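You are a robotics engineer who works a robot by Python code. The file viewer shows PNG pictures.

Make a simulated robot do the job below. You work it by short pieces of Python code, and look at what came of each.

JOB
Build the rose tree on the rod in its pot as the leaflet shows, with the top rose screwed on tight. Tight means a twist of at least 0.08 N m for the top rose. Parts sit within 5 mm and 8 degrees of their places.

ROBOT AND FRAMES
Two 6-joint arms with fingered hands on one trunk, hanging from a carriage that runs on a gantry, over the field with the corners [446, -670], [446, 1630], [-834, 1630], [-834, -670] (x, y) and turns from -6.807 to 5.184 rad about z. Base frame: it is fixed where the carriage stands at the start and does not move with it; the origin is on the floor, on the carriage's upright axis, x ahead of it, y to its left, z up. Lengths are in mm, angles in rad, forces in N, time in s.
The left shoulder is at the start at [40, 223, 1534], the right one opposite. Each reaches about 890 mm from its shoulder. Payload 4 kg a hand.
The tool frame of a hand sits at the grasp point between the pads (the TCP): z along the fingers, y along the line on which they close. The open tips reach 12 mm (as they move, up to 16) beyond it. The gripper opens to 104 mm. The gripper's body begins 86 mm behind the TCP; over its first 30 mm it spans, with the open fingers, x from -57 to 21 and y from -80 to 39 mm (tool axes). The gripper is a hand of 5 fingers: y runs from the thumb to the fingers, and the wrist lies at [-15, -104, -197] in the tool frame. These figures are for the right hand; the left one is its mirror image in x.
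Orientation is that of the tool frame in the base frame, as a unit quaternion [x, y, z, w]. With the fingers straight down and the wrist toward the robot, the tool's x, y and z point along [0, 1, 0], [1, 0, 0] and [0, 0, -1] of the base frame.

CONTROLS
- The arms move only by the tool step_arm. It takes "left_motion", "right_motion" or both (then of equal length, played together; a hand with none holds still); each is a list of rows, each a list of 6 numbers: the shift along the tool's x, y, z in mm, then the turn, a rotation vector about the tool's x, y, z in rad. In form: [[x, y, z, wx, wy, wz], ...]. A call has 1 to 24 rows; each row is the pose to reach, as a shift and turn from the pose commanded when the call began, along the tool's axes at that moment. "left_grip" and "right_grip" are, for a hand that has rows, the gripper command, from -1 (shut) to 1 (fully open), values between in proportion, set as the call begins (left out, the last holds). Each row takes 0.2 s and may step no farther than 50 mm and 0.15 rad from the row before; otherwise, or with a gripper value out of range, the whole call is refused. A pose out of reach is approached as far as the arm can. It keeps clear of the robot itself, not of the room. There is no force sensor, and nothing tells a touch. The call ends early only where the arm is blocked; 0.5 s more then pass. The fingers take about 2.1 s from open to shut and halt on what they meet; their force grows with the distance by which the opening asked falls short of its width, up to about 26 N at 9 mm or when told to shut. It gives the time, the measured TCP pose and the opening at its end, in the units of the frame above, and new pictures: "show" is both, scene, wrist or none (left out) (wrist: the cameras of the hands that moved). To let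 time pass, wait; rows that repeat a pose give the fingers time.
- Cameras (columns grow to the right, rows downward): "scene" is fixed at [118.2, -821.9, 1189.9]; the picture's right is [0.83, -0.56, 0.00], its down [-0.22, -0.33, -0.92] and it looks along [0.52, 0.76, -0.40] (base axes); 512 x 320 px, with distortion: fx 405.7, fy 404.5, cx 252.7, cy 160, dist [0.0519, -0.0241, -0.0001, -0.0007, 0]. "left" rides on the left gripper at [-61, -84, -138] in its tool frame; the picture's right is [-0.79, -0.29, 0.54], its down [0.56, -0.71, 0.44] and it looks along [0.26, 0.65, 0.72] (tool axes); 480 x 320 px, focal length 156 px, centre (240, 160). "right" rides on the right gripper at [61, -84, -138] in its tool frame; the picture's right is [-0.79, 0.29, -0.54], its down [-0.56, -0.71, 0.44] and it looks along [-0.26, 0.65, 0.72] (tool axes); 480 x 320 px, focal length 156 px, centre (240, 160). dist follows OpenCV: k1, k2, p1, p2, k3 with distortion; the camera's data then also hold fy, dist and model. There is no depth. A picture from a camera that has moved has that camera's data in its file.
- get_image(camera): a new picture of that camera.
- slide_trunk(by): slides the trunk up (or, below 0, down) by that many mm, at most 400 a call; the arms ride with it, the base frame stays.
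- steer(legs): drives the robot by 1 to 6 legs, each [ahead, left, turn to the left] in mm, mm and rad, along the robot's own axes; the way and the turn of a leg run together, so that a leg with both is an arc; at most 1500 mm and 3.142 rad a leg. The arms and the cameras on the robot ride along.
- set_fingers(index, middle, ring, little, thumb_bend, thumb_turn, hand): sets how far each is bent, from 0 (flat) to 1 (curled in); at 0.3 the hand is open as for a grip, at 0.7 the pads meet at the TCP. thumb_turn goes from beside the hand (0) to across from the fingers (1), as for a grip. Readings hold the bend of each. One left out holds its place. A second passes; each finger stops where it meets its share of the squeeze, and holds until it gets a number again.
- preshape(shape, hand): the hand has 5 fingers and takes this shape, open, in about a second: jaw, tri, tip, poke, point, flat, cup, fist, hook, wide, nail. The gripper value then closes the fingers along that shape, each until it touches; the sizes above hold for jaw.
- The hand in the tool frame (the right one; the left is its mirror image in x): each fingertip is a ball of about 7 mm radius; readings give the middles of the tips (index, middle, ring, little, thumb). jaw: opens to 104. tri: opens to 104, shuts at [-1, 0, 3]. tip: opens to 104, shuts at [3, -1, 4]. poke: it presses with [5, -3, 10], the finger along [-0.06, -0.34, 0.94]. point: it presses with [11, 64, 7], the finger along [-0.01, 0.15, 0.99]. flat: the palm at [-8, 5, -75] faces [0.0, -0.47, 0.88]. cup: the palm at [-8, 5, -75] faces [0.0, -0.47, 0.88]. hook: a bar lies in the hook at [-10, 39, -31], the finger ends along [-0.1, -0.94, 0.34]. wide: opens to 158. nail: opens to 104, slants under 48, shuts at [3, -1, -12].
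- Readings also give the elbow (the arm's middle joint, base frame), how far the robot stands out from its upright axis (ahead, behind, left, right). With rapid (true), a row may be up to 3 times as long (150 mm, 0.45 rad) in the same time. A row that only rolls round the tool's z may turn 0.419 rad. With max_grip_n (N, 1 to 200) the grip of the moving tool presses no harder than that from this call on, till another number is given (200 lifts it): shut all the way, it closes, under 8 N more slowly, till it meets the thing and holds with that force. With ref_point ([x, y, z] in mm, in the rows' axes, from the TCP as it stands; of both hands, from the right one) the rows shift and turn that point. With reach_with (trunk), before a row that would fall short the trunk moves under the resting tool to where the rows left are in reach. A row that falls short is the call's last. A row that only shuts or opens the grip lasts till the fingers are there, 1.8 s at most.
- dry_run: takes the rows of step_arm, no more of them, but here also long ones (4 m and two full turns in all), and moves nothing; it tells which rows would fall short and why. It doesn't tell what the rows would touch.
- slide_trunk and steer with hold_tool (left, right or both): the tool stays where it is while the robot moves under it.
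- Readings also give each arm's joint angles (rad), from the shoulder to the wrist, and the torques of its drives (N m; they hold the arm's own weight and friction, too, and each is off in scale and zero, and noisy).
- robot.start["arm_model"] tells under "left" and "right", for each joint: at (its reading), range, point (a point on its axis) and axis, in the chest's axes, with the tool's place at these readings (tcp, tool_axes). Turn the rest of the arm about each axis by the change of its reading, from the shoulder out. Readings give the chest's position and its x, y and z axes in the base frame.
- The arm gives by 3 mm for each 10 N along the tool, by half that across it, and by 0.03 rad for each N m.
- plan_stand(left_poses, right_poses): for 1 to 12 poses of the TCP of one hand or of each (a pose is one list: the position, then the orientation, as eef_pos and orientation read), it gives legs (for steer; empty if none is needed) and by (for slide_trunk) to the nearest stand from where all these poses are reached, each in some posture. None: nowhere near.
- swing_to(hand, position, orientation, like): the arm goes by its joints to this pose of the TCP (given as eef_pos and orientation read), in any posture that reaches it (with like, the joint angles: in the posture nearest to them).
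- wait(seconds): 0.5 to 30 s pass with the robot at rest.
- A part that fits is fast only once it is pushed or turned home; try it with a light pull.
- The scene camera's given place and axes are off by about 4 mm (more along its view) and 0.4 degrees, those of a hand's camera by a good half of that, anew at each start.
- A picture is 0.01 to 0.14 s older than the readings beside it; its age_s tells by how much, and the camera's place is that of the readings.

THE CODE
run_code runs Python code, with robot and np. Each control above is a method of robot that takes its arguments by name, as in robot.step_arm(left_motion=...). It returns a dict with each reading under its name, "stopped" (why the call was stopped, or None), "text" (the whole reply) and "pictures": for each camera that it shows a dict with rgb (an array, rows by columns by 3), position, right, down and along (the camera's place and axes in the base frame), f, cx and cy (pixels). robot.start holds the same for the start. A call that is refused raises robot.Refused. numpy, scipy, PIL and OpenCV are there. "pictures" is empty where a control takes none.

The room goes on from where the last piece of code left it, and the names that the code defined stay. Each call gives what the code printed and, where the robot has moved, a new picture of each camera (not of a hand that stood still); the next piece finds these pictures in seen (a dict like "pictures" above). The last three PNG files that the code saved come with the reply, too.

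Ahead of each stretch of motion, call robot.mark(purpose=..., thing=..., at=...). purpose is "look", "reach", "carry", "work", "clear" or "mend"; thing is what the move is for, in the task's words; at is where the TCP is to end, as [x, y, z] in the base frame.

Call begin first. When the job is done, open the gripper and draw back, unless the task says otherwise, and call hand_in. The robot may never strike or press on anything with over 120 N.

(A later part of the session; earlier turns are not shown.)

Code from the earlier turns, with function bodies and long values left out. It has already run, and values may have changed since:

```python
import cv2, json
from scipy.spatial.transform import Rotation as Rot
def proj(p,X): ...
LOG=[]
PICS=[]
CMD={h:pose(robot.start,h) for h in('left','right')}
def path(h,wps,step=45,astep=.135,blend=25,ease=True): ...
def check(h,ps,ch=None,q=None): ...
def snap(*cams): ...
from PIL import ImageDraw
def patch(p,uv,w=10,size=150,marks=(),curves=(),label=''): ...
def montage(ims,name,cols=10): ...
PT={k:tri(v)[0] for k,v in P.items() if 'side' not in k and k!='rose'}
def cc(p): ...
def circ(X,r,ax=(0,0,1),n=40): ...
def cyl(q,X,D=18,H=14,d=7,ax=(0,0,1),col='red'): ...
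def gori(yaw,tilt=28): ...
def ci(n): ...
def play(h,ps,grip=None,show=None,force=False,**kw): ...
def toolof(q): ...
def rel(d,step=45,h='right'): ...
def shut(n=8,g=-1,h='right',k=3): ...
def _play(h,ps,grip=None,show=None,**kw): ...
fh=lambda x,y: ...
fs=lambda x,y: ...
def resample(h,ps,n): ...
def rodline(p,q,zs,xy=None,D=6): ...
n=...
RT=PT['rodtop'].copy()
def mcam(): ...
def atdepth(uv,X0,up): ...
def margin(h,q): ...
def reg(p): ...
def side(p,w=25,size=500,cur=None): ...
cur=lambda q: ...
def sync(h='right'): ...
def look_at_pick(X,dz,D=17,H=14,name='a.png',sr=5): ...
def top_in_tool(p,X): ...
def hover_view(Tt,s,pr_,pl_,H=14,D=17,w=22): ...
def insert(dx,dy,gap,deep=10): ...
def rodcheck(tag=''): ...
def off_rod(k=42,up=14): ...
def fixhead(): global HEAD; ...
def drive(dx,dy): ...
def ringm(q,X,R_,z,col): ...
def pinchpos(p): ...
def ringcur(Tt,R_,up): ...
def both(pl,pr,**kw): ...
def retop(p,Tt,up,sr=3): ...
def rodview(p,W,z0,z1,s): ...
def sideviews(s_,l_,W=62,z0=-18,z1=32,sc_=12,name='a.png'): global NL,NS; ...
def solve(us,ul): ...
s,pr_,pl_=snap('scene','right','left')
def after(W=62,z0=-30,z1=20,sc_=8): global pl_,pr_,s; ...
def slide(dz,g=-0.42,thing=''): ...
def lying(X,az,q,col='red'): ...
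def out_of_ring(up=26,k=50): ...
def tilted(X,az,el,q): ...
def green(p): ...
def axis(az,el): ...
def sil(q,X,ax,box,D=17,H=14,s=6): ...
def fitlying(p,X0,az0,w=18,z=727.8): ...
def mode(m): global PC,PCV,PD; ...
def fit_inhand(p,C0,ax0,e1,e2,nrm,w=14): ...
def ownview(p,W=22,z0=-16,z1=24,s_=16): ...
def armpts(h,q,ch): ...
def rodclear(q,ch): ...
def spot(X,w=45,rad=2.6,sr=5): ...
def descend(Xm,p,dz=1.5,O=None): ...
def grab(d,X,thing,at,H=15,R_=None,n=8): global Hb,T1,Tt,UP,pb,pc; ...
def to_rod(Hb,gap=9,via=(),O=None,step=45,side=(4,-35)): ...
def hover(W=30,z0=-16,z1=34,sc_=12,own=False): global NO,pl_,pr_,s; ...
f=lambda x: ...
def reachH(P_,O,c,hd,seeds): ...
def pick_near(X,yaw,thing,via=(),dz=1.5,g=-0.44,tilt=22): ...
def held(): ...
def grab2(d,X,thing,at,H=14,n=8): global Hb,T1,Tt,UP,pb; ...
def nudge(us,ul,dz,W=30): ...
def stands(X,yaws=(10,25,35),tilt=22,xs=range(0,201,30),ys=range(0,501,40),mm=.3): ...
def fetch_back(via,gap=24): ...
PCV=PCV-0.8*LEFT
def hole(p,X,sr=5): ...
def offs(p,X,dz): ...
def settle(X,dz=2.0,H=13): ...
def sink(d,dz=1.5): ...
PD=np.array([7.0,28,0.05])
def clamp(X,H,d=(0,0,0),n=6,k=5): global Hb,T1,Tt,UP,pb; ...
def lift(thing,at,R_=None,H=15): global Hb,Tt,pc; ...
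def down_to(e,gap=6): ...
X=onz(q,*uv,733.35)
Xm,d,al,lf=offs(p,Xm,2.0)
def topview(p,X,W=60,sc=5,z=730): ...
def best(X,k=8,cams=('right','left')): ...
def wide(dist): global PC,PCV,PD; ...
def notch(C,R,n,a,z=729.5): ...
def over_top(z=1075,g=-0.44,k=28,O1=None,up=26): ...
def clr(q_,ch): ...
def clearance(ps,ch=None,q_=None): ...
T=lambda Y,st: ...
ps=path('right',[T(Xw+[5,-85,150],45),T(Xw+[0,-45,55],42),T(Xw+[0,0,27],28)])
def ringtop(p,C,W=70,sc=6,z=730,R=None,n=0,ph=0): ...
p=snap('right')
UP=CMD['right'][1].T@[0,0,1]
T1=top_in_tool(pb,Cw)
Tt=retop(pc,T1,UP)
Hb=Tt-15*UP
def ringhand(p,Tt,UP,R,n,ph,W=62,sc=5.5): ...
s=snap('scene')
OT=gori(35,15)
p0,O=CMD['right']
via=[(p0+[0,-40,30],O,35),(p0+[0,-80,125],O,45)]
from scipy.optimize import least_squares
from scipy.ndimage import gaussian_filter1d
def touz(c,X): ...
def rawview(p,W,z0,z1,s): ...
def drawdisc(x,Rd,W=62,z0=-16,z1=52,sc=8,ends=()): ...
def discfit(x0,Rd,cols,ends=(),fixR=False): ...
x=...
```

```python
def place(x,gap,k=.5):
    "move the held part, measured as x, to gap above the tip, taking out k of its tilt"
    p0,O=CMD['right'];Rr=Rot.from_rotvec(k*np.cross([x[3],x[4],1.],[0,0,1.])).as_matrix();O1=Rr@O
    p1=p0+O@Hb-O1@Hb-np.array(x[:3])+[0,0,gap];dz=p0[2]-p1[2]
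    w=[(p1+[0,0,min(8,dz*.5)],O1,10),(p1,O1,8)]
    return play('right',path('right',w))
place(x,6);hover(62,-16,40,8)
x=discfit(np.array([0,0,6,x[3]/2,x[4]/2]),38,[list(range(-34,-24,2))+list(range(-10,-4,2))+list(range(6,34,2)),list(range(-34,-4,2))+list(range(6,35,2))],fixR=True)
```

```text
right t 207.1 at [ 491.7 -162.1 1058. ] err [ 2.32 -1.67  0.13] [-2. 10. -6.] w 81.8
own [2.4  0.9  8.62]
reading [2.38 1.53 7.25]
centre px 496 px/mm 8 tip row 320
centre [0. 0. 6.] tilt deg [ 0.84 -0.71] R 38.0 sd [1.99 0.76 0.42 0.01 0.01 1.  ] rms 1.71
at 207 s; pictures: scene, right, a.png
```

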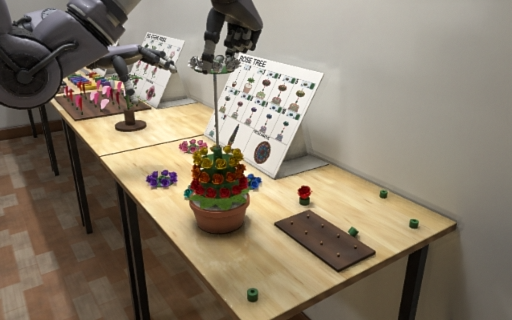

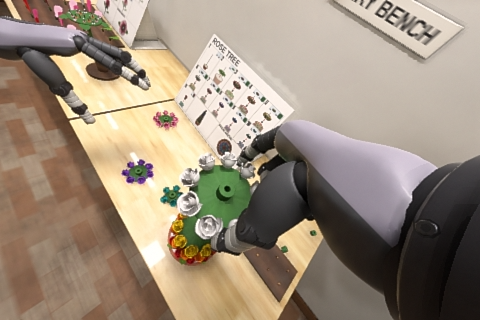

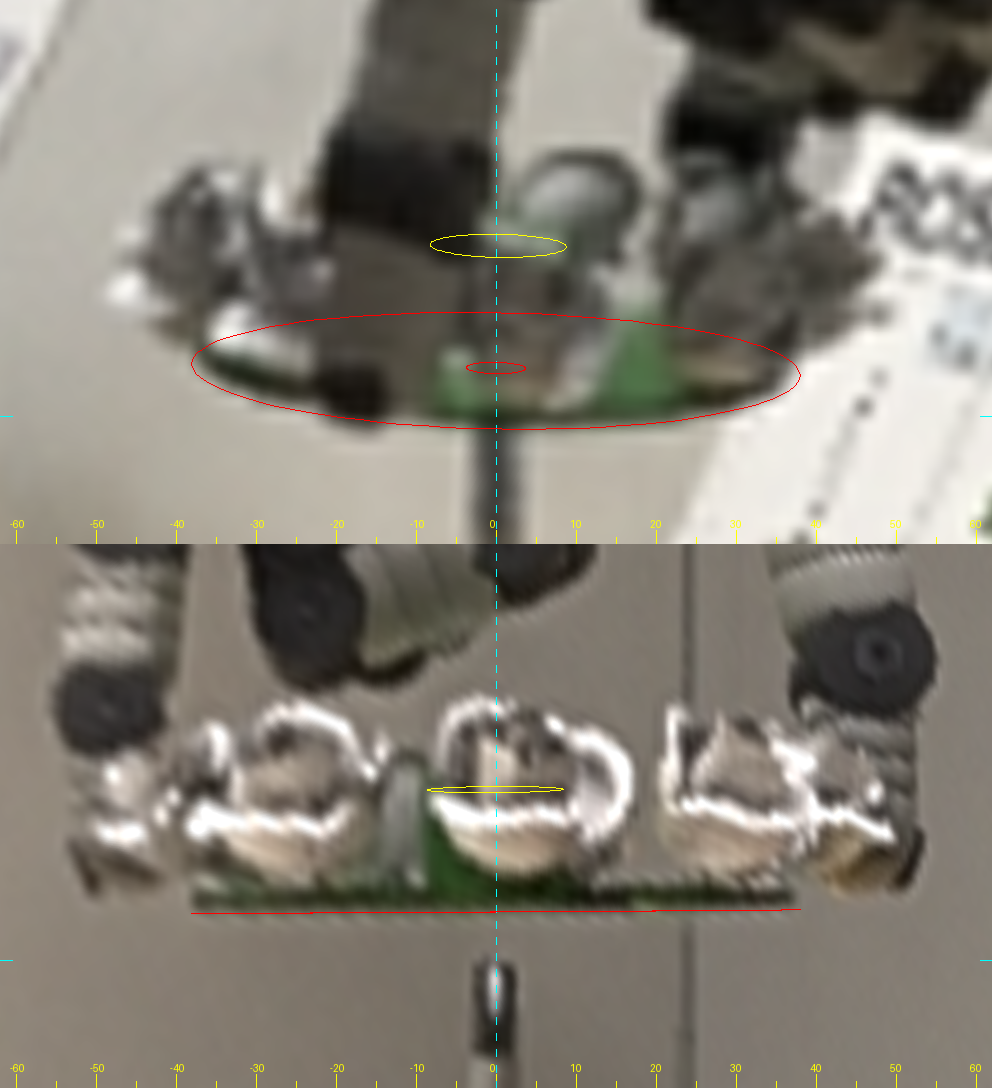

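```python
e=solve(.4,-.25);print(e)
insert(-e[0],-e[1],6.5,deep=12)
def after(W=62,z0=-30,z1=20,sc_=8):
    global s,pr_,pl_
    s,pr_,pl_=snap('scene','right','left');sideviews(s,pl_,W,z0,z1,sc_);patch(pr_,proj(mcam(),Tt)[0],25,500,curves=cyl(mcam(),Tt,17,14,ax=UP)).save('b.png')
after()
```

```text
[ 0.38 -0.14]
right t 208.6 at [ 490.5 -162.1 1038.5] err [ 1.5  -1.81 -0.87] [-3.  8. -6.] w 81.3
[10.64, -1.59, 0.09, 5.94, -0.01, 0.19, -0.01]
centre px 496 px/mm 8 tip row 160
at 209 s; pictures: scene, right, a.png, b.png
```

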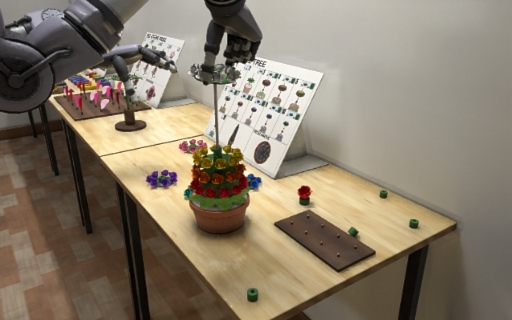

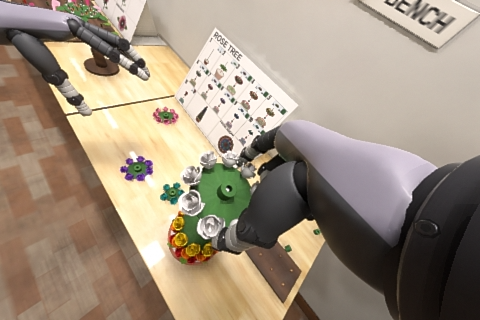

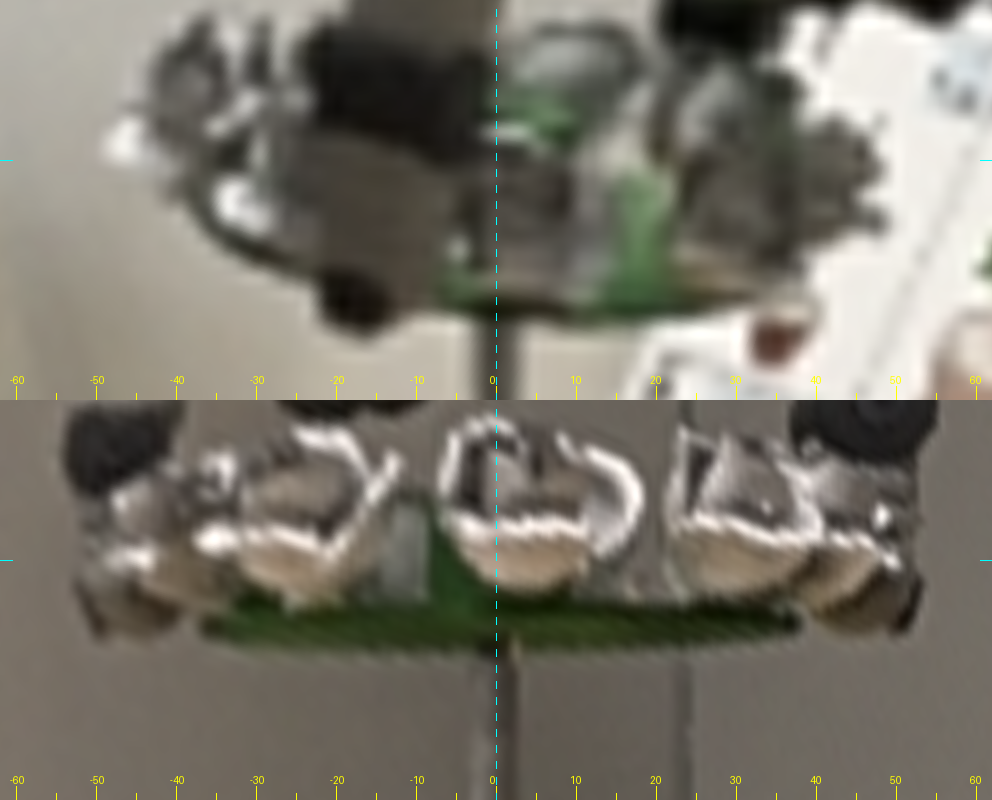

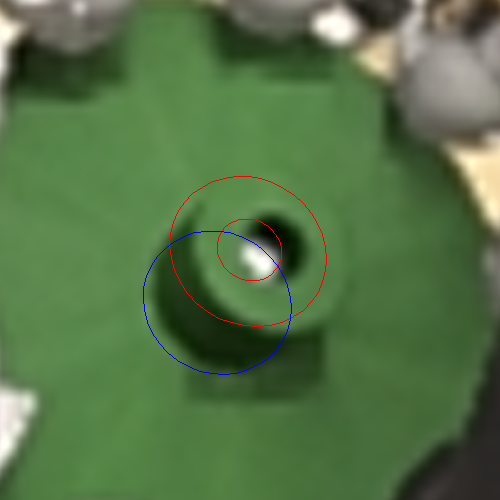

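```python
for r in LOG[-3:]: print(r['time'],r['right_joint torques'],r['right_fingertips'][0],r['right_fingertips'][4])
x=discfit(np.array([.1,.1,-9.,.05,-.08]),38,[list(range(-36,-22,2))+list(range(-10,-4,2))+list(range(6,30,2)),list(range(-34,-4,2))+list(range(6,35,2))],[(1,-1,-37.3),(1,1,38.4)],fixR=True) if False else None
drawdisc(np.array([.1,-.6,-9.3,.05,-.085]),38,62,-30,20,8)
im,_=rodview(pl_,14,-24,4,24);im2,_=rodview([p for p in PICS if p['cam']=='left'][-3],14,-24,4,24);montage([im,im2],'b.png')
```

```text
206.2 [12.27, -0.26, 0.03, 6.05, -0.1, 0.53, 0.0] [10.3, 45.7, 5.2] [-0.2, -48.1, 3.5]
207.1 [11.78, -0.99, 0.08, 6.32, -0.19, 0.61, -0.05] [10.3, 45.7, 5.2] [-0.2, -48.1, 3.5]
208.6 [10.64, -1.59, 0.09, 5.94, -0.01, 0.19, -0.01] [9.9, 44.8, 5.2] [-0.4, -46.8, 2.7]
at 209 s; pictures: a.png, b.png
```

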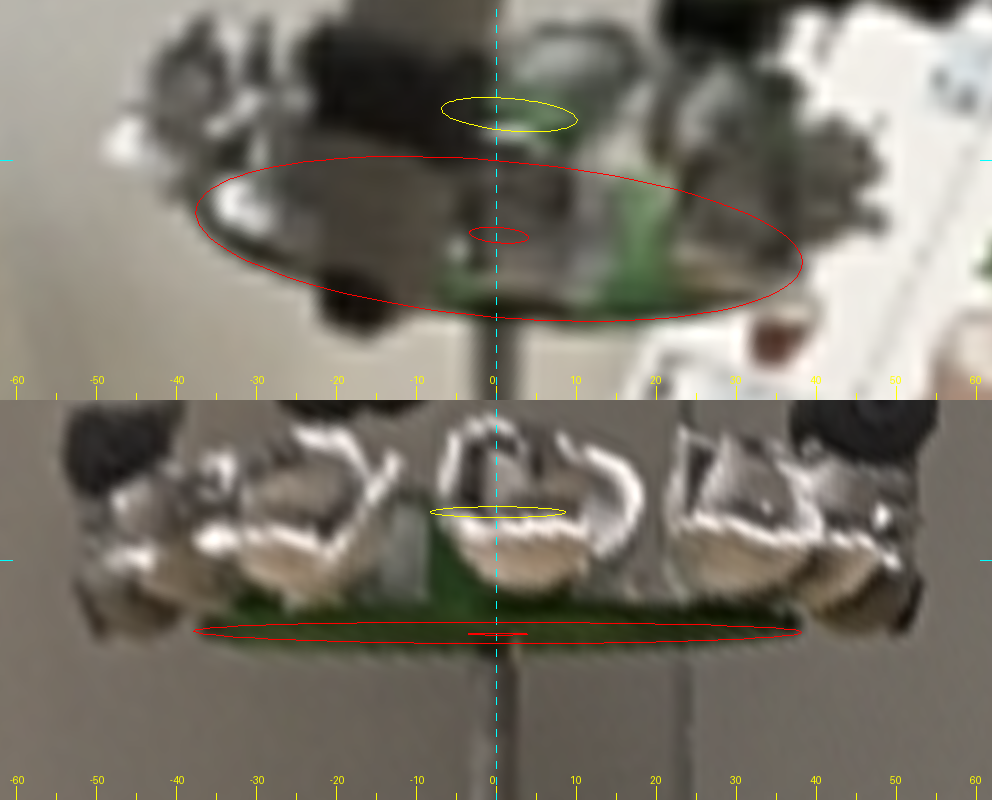

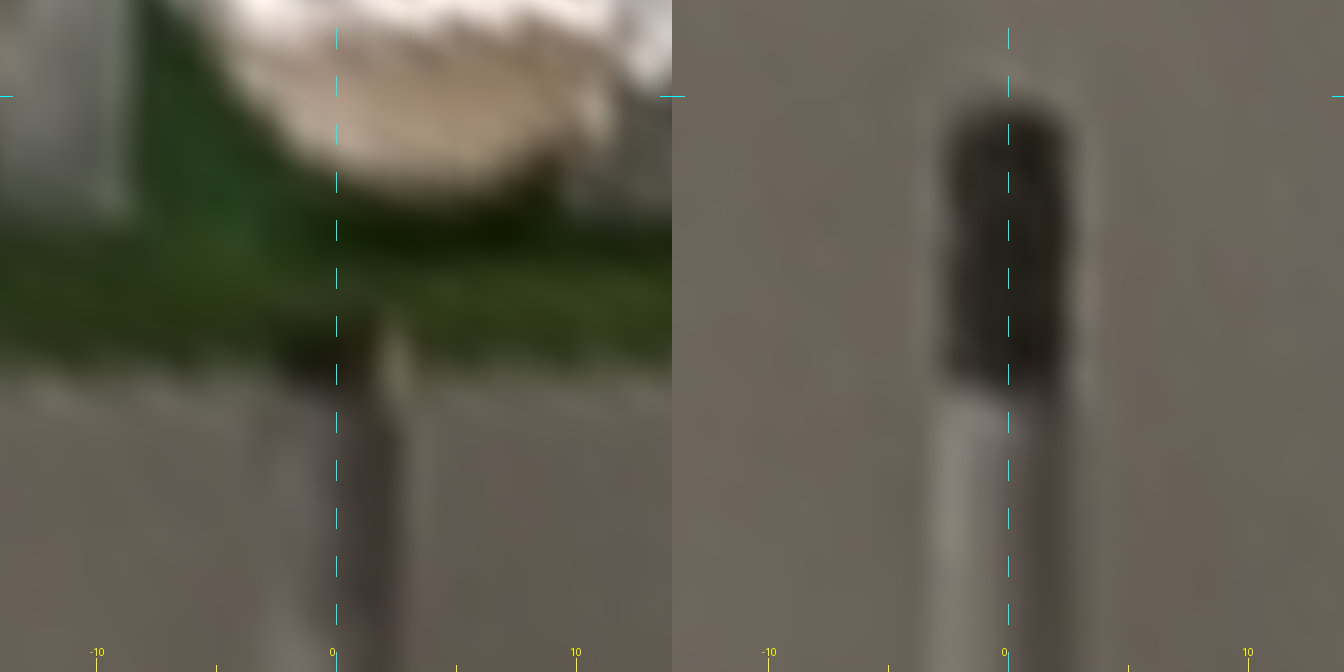

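```python
p0,O=CMD['right'];axv=np.array([.052,-.088,0]);axv*=np.tan(np.radians(4.5))/np.linalg.norm(axv)
Rr=Rot.from_rotvec(np.cross(axv+[0,0,1],[0,0,1.])).as_matrix();O1=Rr@O;Hm=Hb+5*UP
p1=p0+O@Hm-O1@Hm+np.r_[-NS*.7,0]
r=play('right',[(p1+[0,0,1.5],O1),(p1+[0,0,0],O1),(p1-[0,0,6],O1),(p1-[0,0,13],O1),(p1-[0,0,22],O1)],max_grip_n=4,grip=-1);print(r['right_joint torques']);held()
after(62,-48,12,8)
```

```text
right t 210.1 at [ 489.3 -159.9 1020.2] err [ 1.23 -0.48  1.89] [ 5.  9. -9.] w 79.5
[10.04, -2.04, 0.09, 6.08, 0.23, 0.22, 0.08]
tips apart 92.2
centre px 496 px/mm 8 tip row 96
at 210 s; pictures: scene, right, a.png, b.png
```

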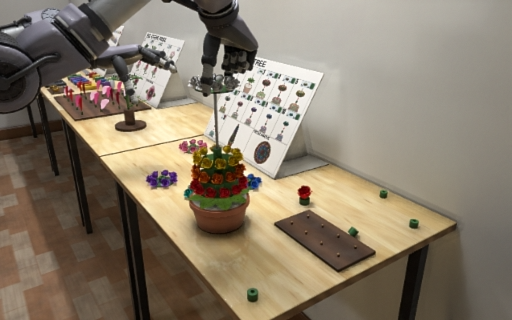

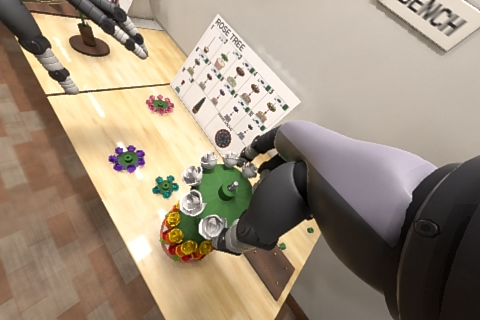

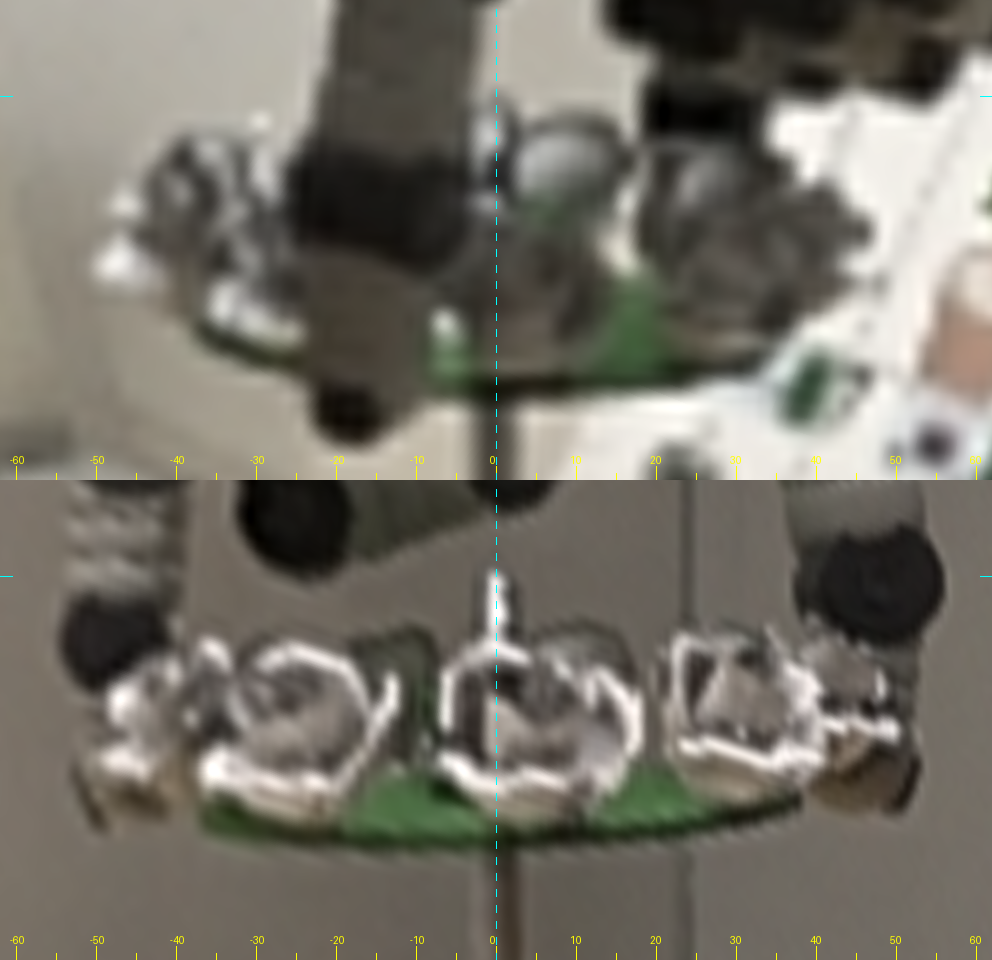

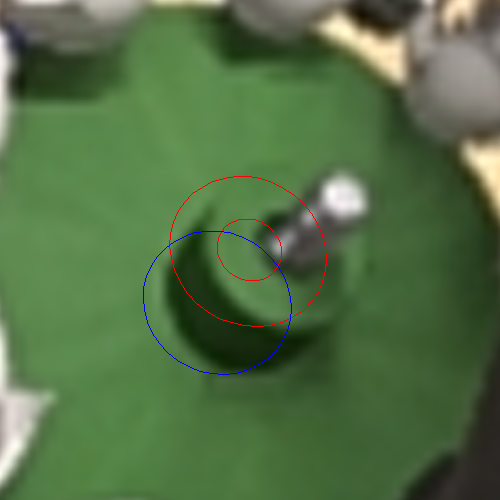

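```python
p0,O=CMD['right'];r=play('right',[(p0-[0,0,z],O) for z in(10,22,32)]);print(r['right_joint torques']);held()
a=snap('left')
robot.mark(purpose='clear',thing='white ring',at=(CMD['right'][0]+[20,-40,60]).tolist())
r=play('right',[CMD['right']],grip=0.88,max_grip_n=20);print(r['right_joint torques'])
s_,l_=snap('scene','left')
montage([rodview(p,65,-180,40,3.6)[0] for p in(a,l_,s_)],'a.png',3)
```

```text
right t 211.1 at [ 490.3 -160.6  987. ] err [ 2.23 -1.18  0.69] [ 5.  9. -9.] w 79.1
[9.25, -1.02, -0.01, 6.38, 0.05, -0.05, 0.03]
tips apart 91.3
right t 212.7 at [ 486.7 -160.5  985.8] err [-1.37 -1.08 -0.51] [ 3. 10. -9.] w 94.9
[11.64, -1.37, 0.05, 6.71, -0.21, 0.51, 0.02]
at 213 s; pictures: scene, right, a.png
```

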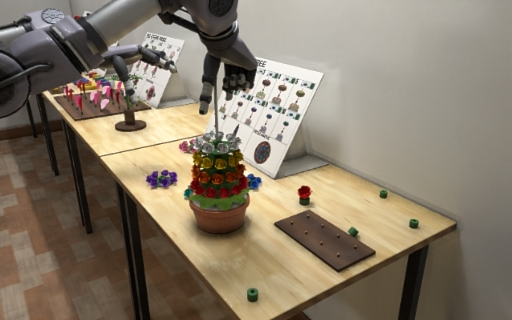

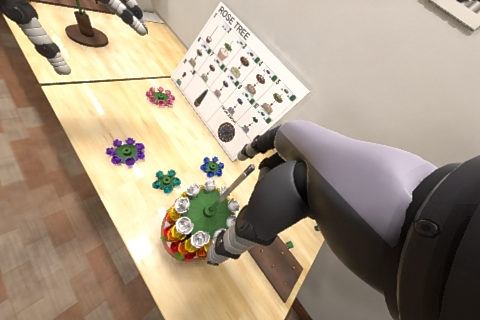

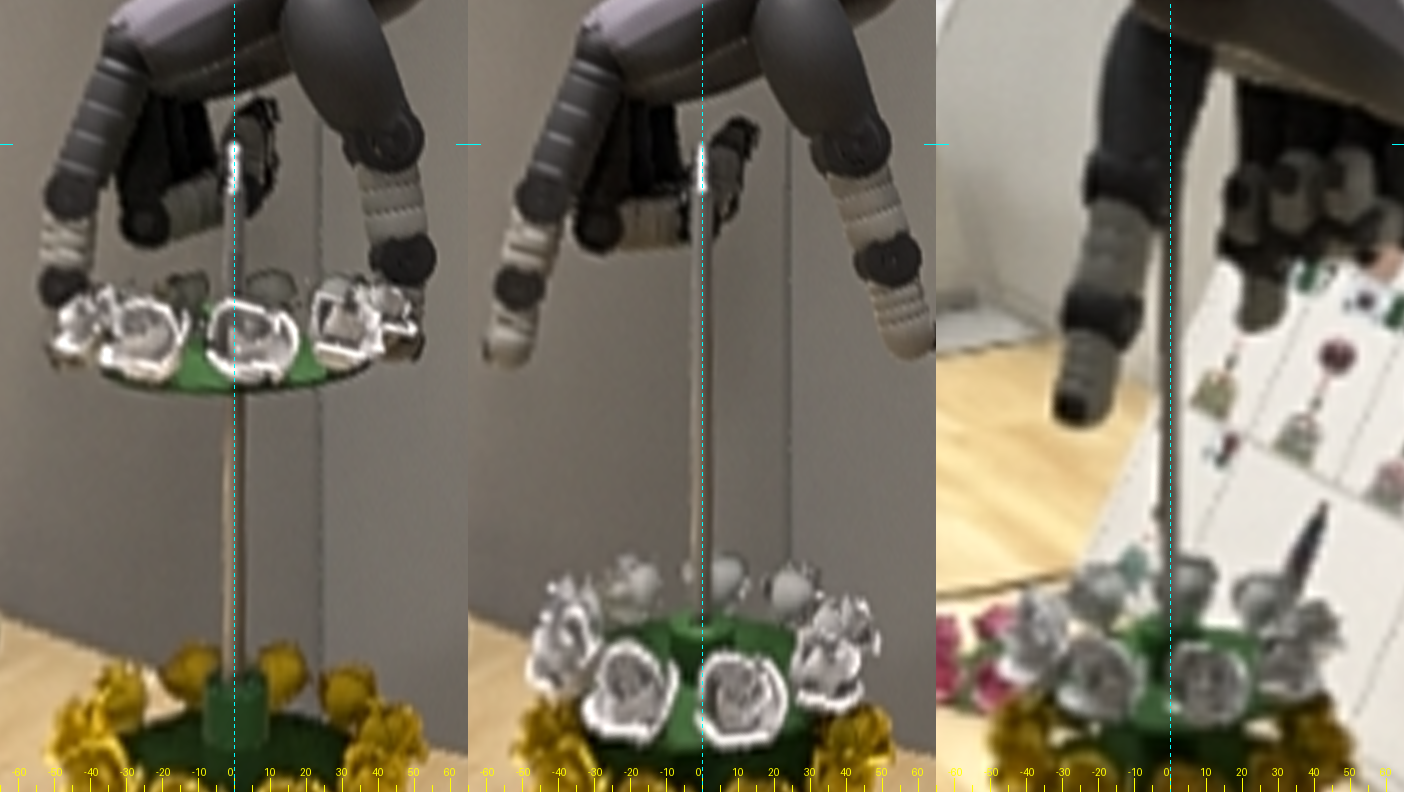

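```python
pp=[p for p in PICS if p['cam']=='right' and abs(p['rd']['time']-184.2)<.2][0]
X=hole(pp,PT['spD2']+[1,-2.5,0]);print(X)
sync();p0,O=CMD['right'];n=np.cross(O@PD/np.linalg.norm(PD),[0,0,1])
mode('tip');OT=gori(35,22);O1=OT
robot.mark(purpose='reach',thing='spacer',at=X.tolist())
T=lambda Y,st:(np.array(Y)-O1@PCV+[3.5,-1.7,-2.5],O1,st)
ps=path('right',[(p0+n*50+[0,0,3],O,30),T(X+[25,40,130],45),T(X+[0,0,40],42),T(X+[0,0,18],22),T(X+[0,0,6],12)]);print(len(ps),check('right',ps))
r=play('right',ps,grip=-0.44,max_grip_n=20)
p=snap('right');Xm,d,al,lf=offs(p,X,2.0);print(Xm)
patch(p,(232,194),32,560,curves=cyl(cc(p),Xm,17,14),marks=[(proj(mcam(),PCV)[0],'cyan')]).save('a.png')
```

```text
Traceback (most recent call last):
  File "code139", line 1, in <module>
    pp=[p for p in PICS if p['cam']=='right' and abs(p['rd']['time']-184.2)<.2][0]
                                                     ~~~~~~~^^^^^^^^
TypeError: 'NoneType' object is not subscriptable
at 213 s; pictures: none, as the robot has not moved
```

```python
pp=[p for p in PICS if p['cam']=='right' and p['rd'] and abs(p['rd']['time']-184.2)<.2][0]
X=hole(pp,PT['spD2']+[1,-2.5,0]);print(X);assert np.linalg.norm(X-PT['spD2'])<8
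sync();p0,O=CMD['right'];n=np.cross(O@PD/np.linalg.norm(PD),[0,0,1])
mode('tip');OT=gori(35,22);O1=OT
robot.mark(purpose='reach',thing='spacer',at=X.tolist())
T=lambda Y,st:(np.array(Y)-O1@PCV+[3.5,-1.7,-2.5],O1,st)
ps=path('right',[(p0+n*50+[0,0,3],O,30),T(X+[25,40,130],45),T(X+[0,0,40],42),T(X+[0,0,18],22),T(X+[0,0,7],12)]);print(len(ps),check('right',ps))
r=play('right',ps,grip=-0.44,max_grip_n=20)
p=snap('right');Xm,d,al,lf=offs(p,X,2.0);print(Xm)
patch(p,(232,194),32,560,curves=cyl(cc(p),Xm,17,14),marks=[(proj(mcam(),PCV)[0],'cyan')]).save('a.png')
```

```text
[ 409.38 -388.85  733.35]
11 (0.34, 0.19, array([ 0.23,  0.44,  0.86,  1.19, -1.01, -0.9 ]))
right t 215.3 at [ 410.5 -392.1  741.2] err [-4.08  0.93  1.19] [ 7.  7. -4.] w 30.2
  shift [-0.1   1.4  -6.66] along 0.7 left 1.2
[ 408.06 -389.86  733.35]
at 215 s; pictures: scene, right, a.png
```

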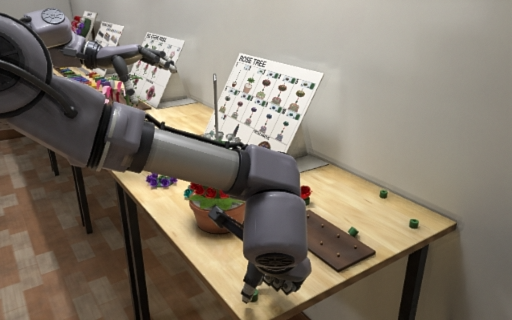

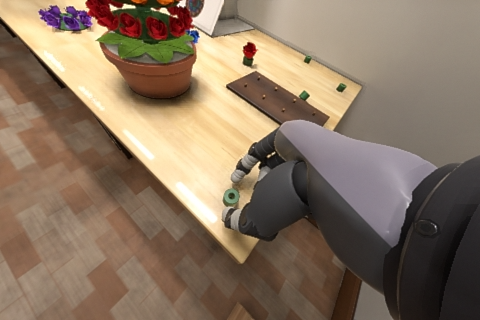

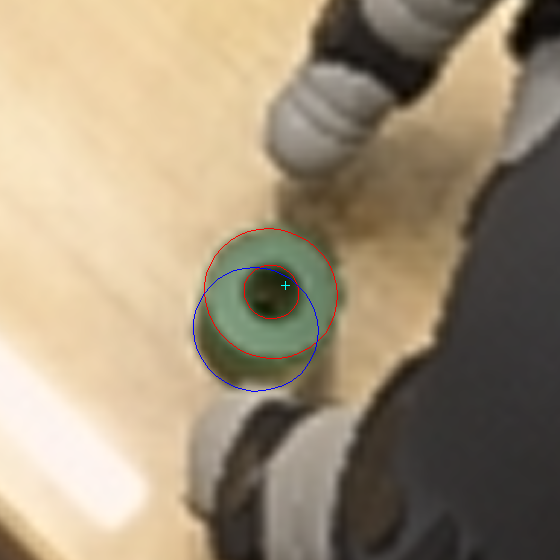

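```python
p0,O=CMD['right'];d=d*[1,.8,1];play('right',[(p0+[d[0],d[1],d[2]*.6],O),(p0+d,O)])
p=snap('right');Xm,d,al,lf=offs(p,Xm,2.0)
if abs(lf)<.9 and abs(al)<2.2 and abs(d[2])<1.5:
    clamp(Xm,14);held()
else: patch(p,(232,194),32,560,curves=cyl(cc(p),Xm,17,14),marks=[(proj(mcam(),PCV)[0],'cyan')]).save('a.png')
```

```text
right t 216.7 at [ 410.9 -392.   734.1] err [-3.58 -0.09  0.75] [ 3.  9. -5.] w 30.2
  shift [0.11 0.29 0.19] along 0.3 left 0.2
right t 218.9 at [ 411.3 -391.8  733.6] err [-3.18  0.11  0.25] [ 3.  9. -5.] w 13.5
[ 6.6 11.2  3.9] [ -1.2 -13.9   2. ]
  shift [ 0.15 -0.29  0.7 ] along -0.0 left -0.3
top in tool [ 2.62 -0.68  0.48]
tips apart 26.4
at 219 s; pictures: scene, right, a.png
```

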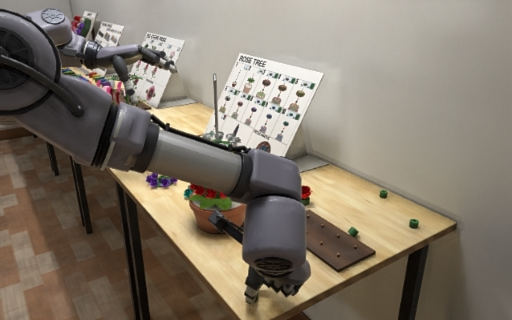

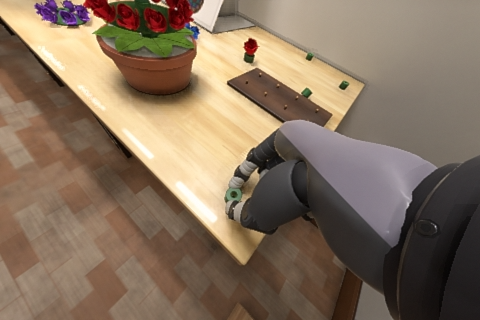

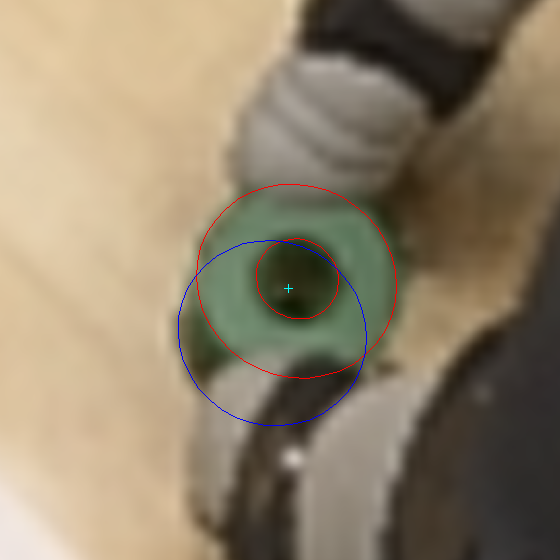

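```python
robot.mark(purpose='carry',thing='spacer',at=(RT+[0,0,20]).tolist())
RB=np.array([1.9,.8,0]);p0,O=CMD['right']
ps=to_rod(Hb,gap=6,via=[(p0+[0,0,6],O,6),(p0+[0,0,26],O,20),(np.array([455,-255,985.]),OT,45)]);print(len(ps),check('right',ps))
r=play('right',ps);held();pc=snap('right');Tt=retop(pc,T1,UP);Hb=Tt-14*UP;print(Tt-T1,r['right_joint torques'])
hover(30,-16,34,12)
```

```text
14 (0.17, 0.24, array([ 0.29, -0.05,  2.  ,  0.44, -1.81, -0.03]))
right t 222.1 at [ 488.5 -155.3 1056.8] err [ 1.61 -0.92 -1.17] [ 3.  9. -5.] w 12.4
tips apart 26.0
[0.45 1.23 0.06] [12.27, -0.2, 0.16, 6.24, -0.06, 0.56, -0.05]
own [4.41 0.13 5.97]
reading [4.38 0.8  4.85]
centre px 360 px/mm 12 tip row 408
at 222 s; pictures: scene, right, a.png
```

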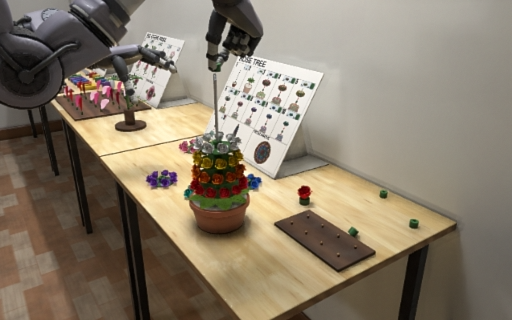

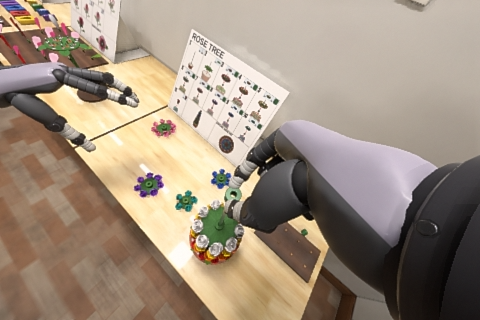

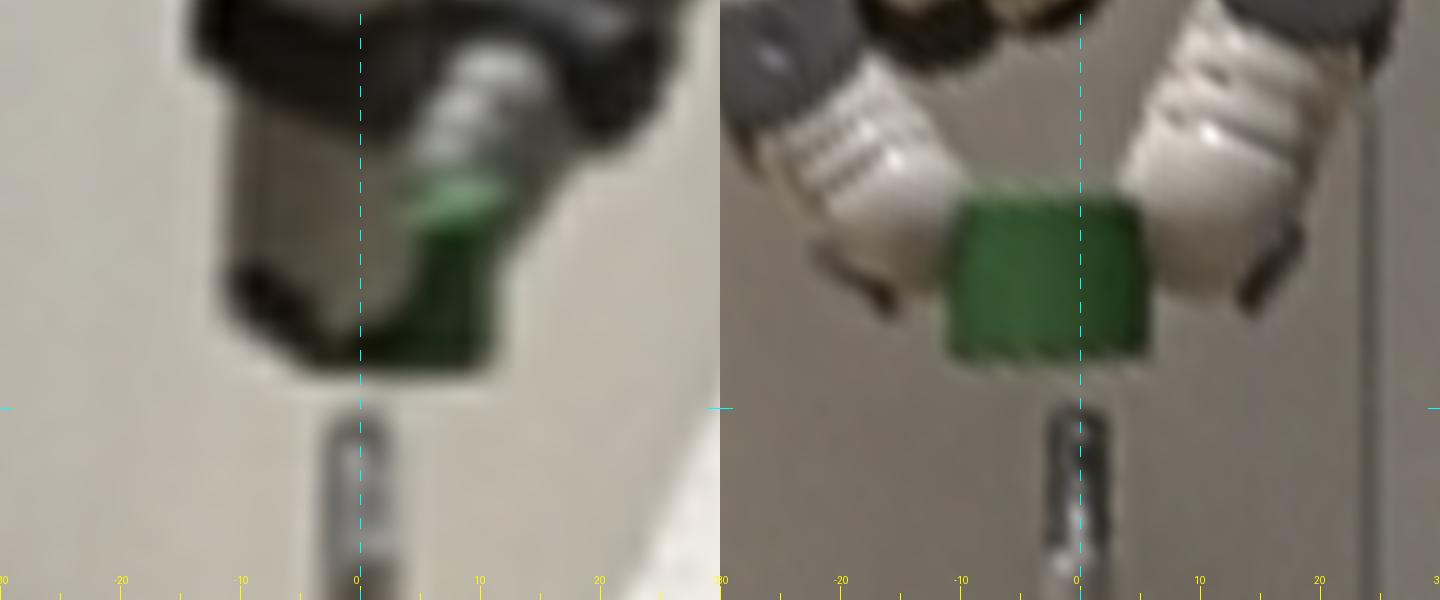

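```python
nudge(2.8,-2.4,0.5)
```

```text
[ 3.02 -0.32]
right t 222.6 at [ 486.1 -153.4 1056. ] err [ 2.23  0.66 -1.47] [ 5.  8. -6.] w 12.4
own [1.02 2.16 6.42]
reading [2.   2.72 4.05]
centre px 360 px/mm 12 tip row 408
at 223 s; pictures: scene, right, a.png
```

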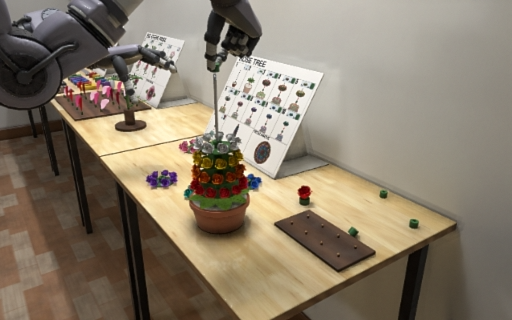

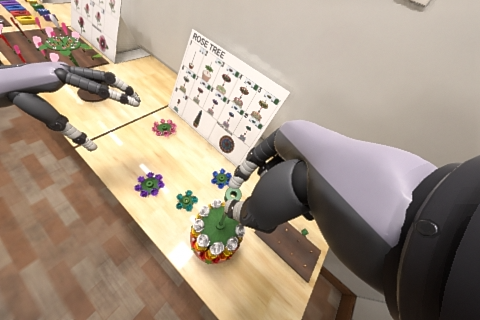

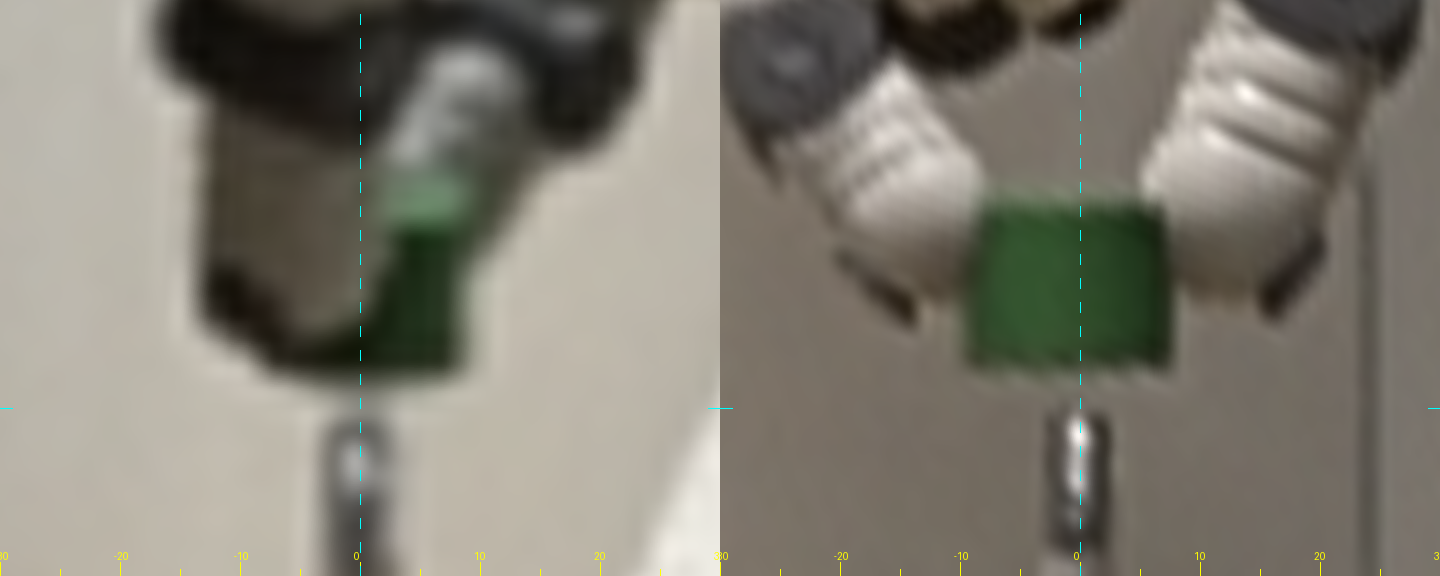

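```python
e=solve(.4,-.6);print(e)
p0,O=CMD['right'];r=play('right',[(p0+[-e[0],-e[1],-z],O) for z in(1,5,10,17)]);print(r['right_joint torques']);after(30,-24,20,12)
```

```text
[0.57 0.21]
right t 223.8 at [ 486.  -154.5 1039.9] err [ 2.7  -0.23 -0.57] [ 3.  9. -7.] w 12.4
[11.74, -0.92, -0.09, 6.54, -0.2, 0.56, -0.06]
centre px 360 px/mm 12 tip row 240
at 224 s; pictures: scene, right, a.png, b.png
```

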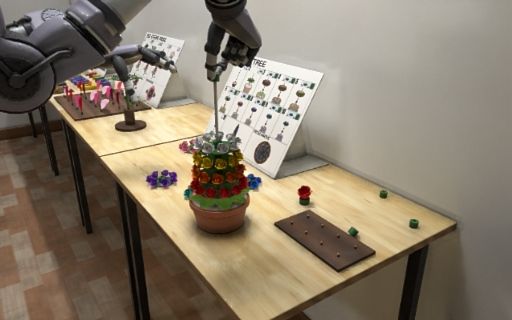

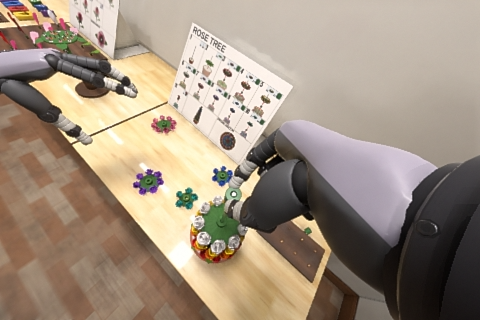

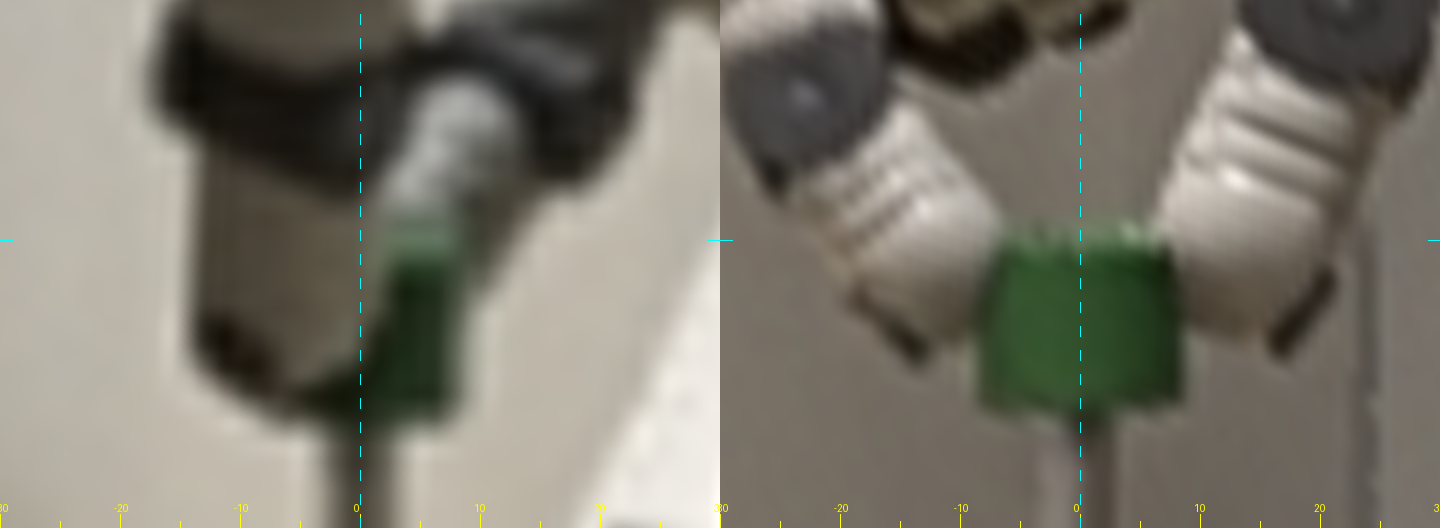

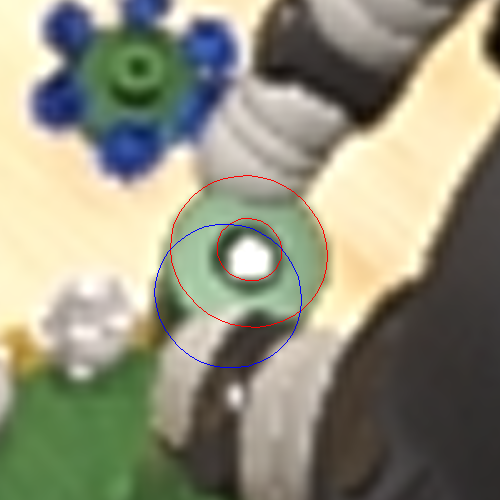

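```python
robot.mark(purpose='carry',thing='spacer',at=(CMD['right'][0]-[0,0,118]).tolist())
slide(118.5,g=-0.46,thing='spacer')
ims=[]
for nm in('pink','purple','blue','teal'):
    b=best(PT[nm],40);ids=[];last=None
    for _,i,uv in b:
        if all(np.hypot(uv[0]-u[0],uv[1]-u[1])>25 for u in (last or [])): ids.append(i);last=(last or [])+[uv]
    print(nm,ids[:4]);ims+=[topview(PICS[i],PT[nm],50,3.5) for i in (ids+ids[:1]*4)[:4]]
montage(ims,'b.png',4)
```

```text
right t 225.2 at [ 484.6 -152.5  923.6] err [1.3  1.77 1.63] [ 6.  7. -6.] w 12.4
moved [  -1.4    2.  -116.3] [8.95, -1.46, 0.0, 6.82, -0.06, -0.07, 0.01]
right t 226.7 at [ 482.2 -152.9  921.8] err [-1.1   1.37 -0.17] [ 4.  6. -6.] w 27.7
rod [-2.5, -2.5] [0.3, -1.7]
pink [163, 152, 6, 153]
purple [153, 68, 52, 229]
blue [2, 213, 40, 41]
teal [68, 41, 215]
at 227 s; pictures: scene, right, a.png, b.png
```

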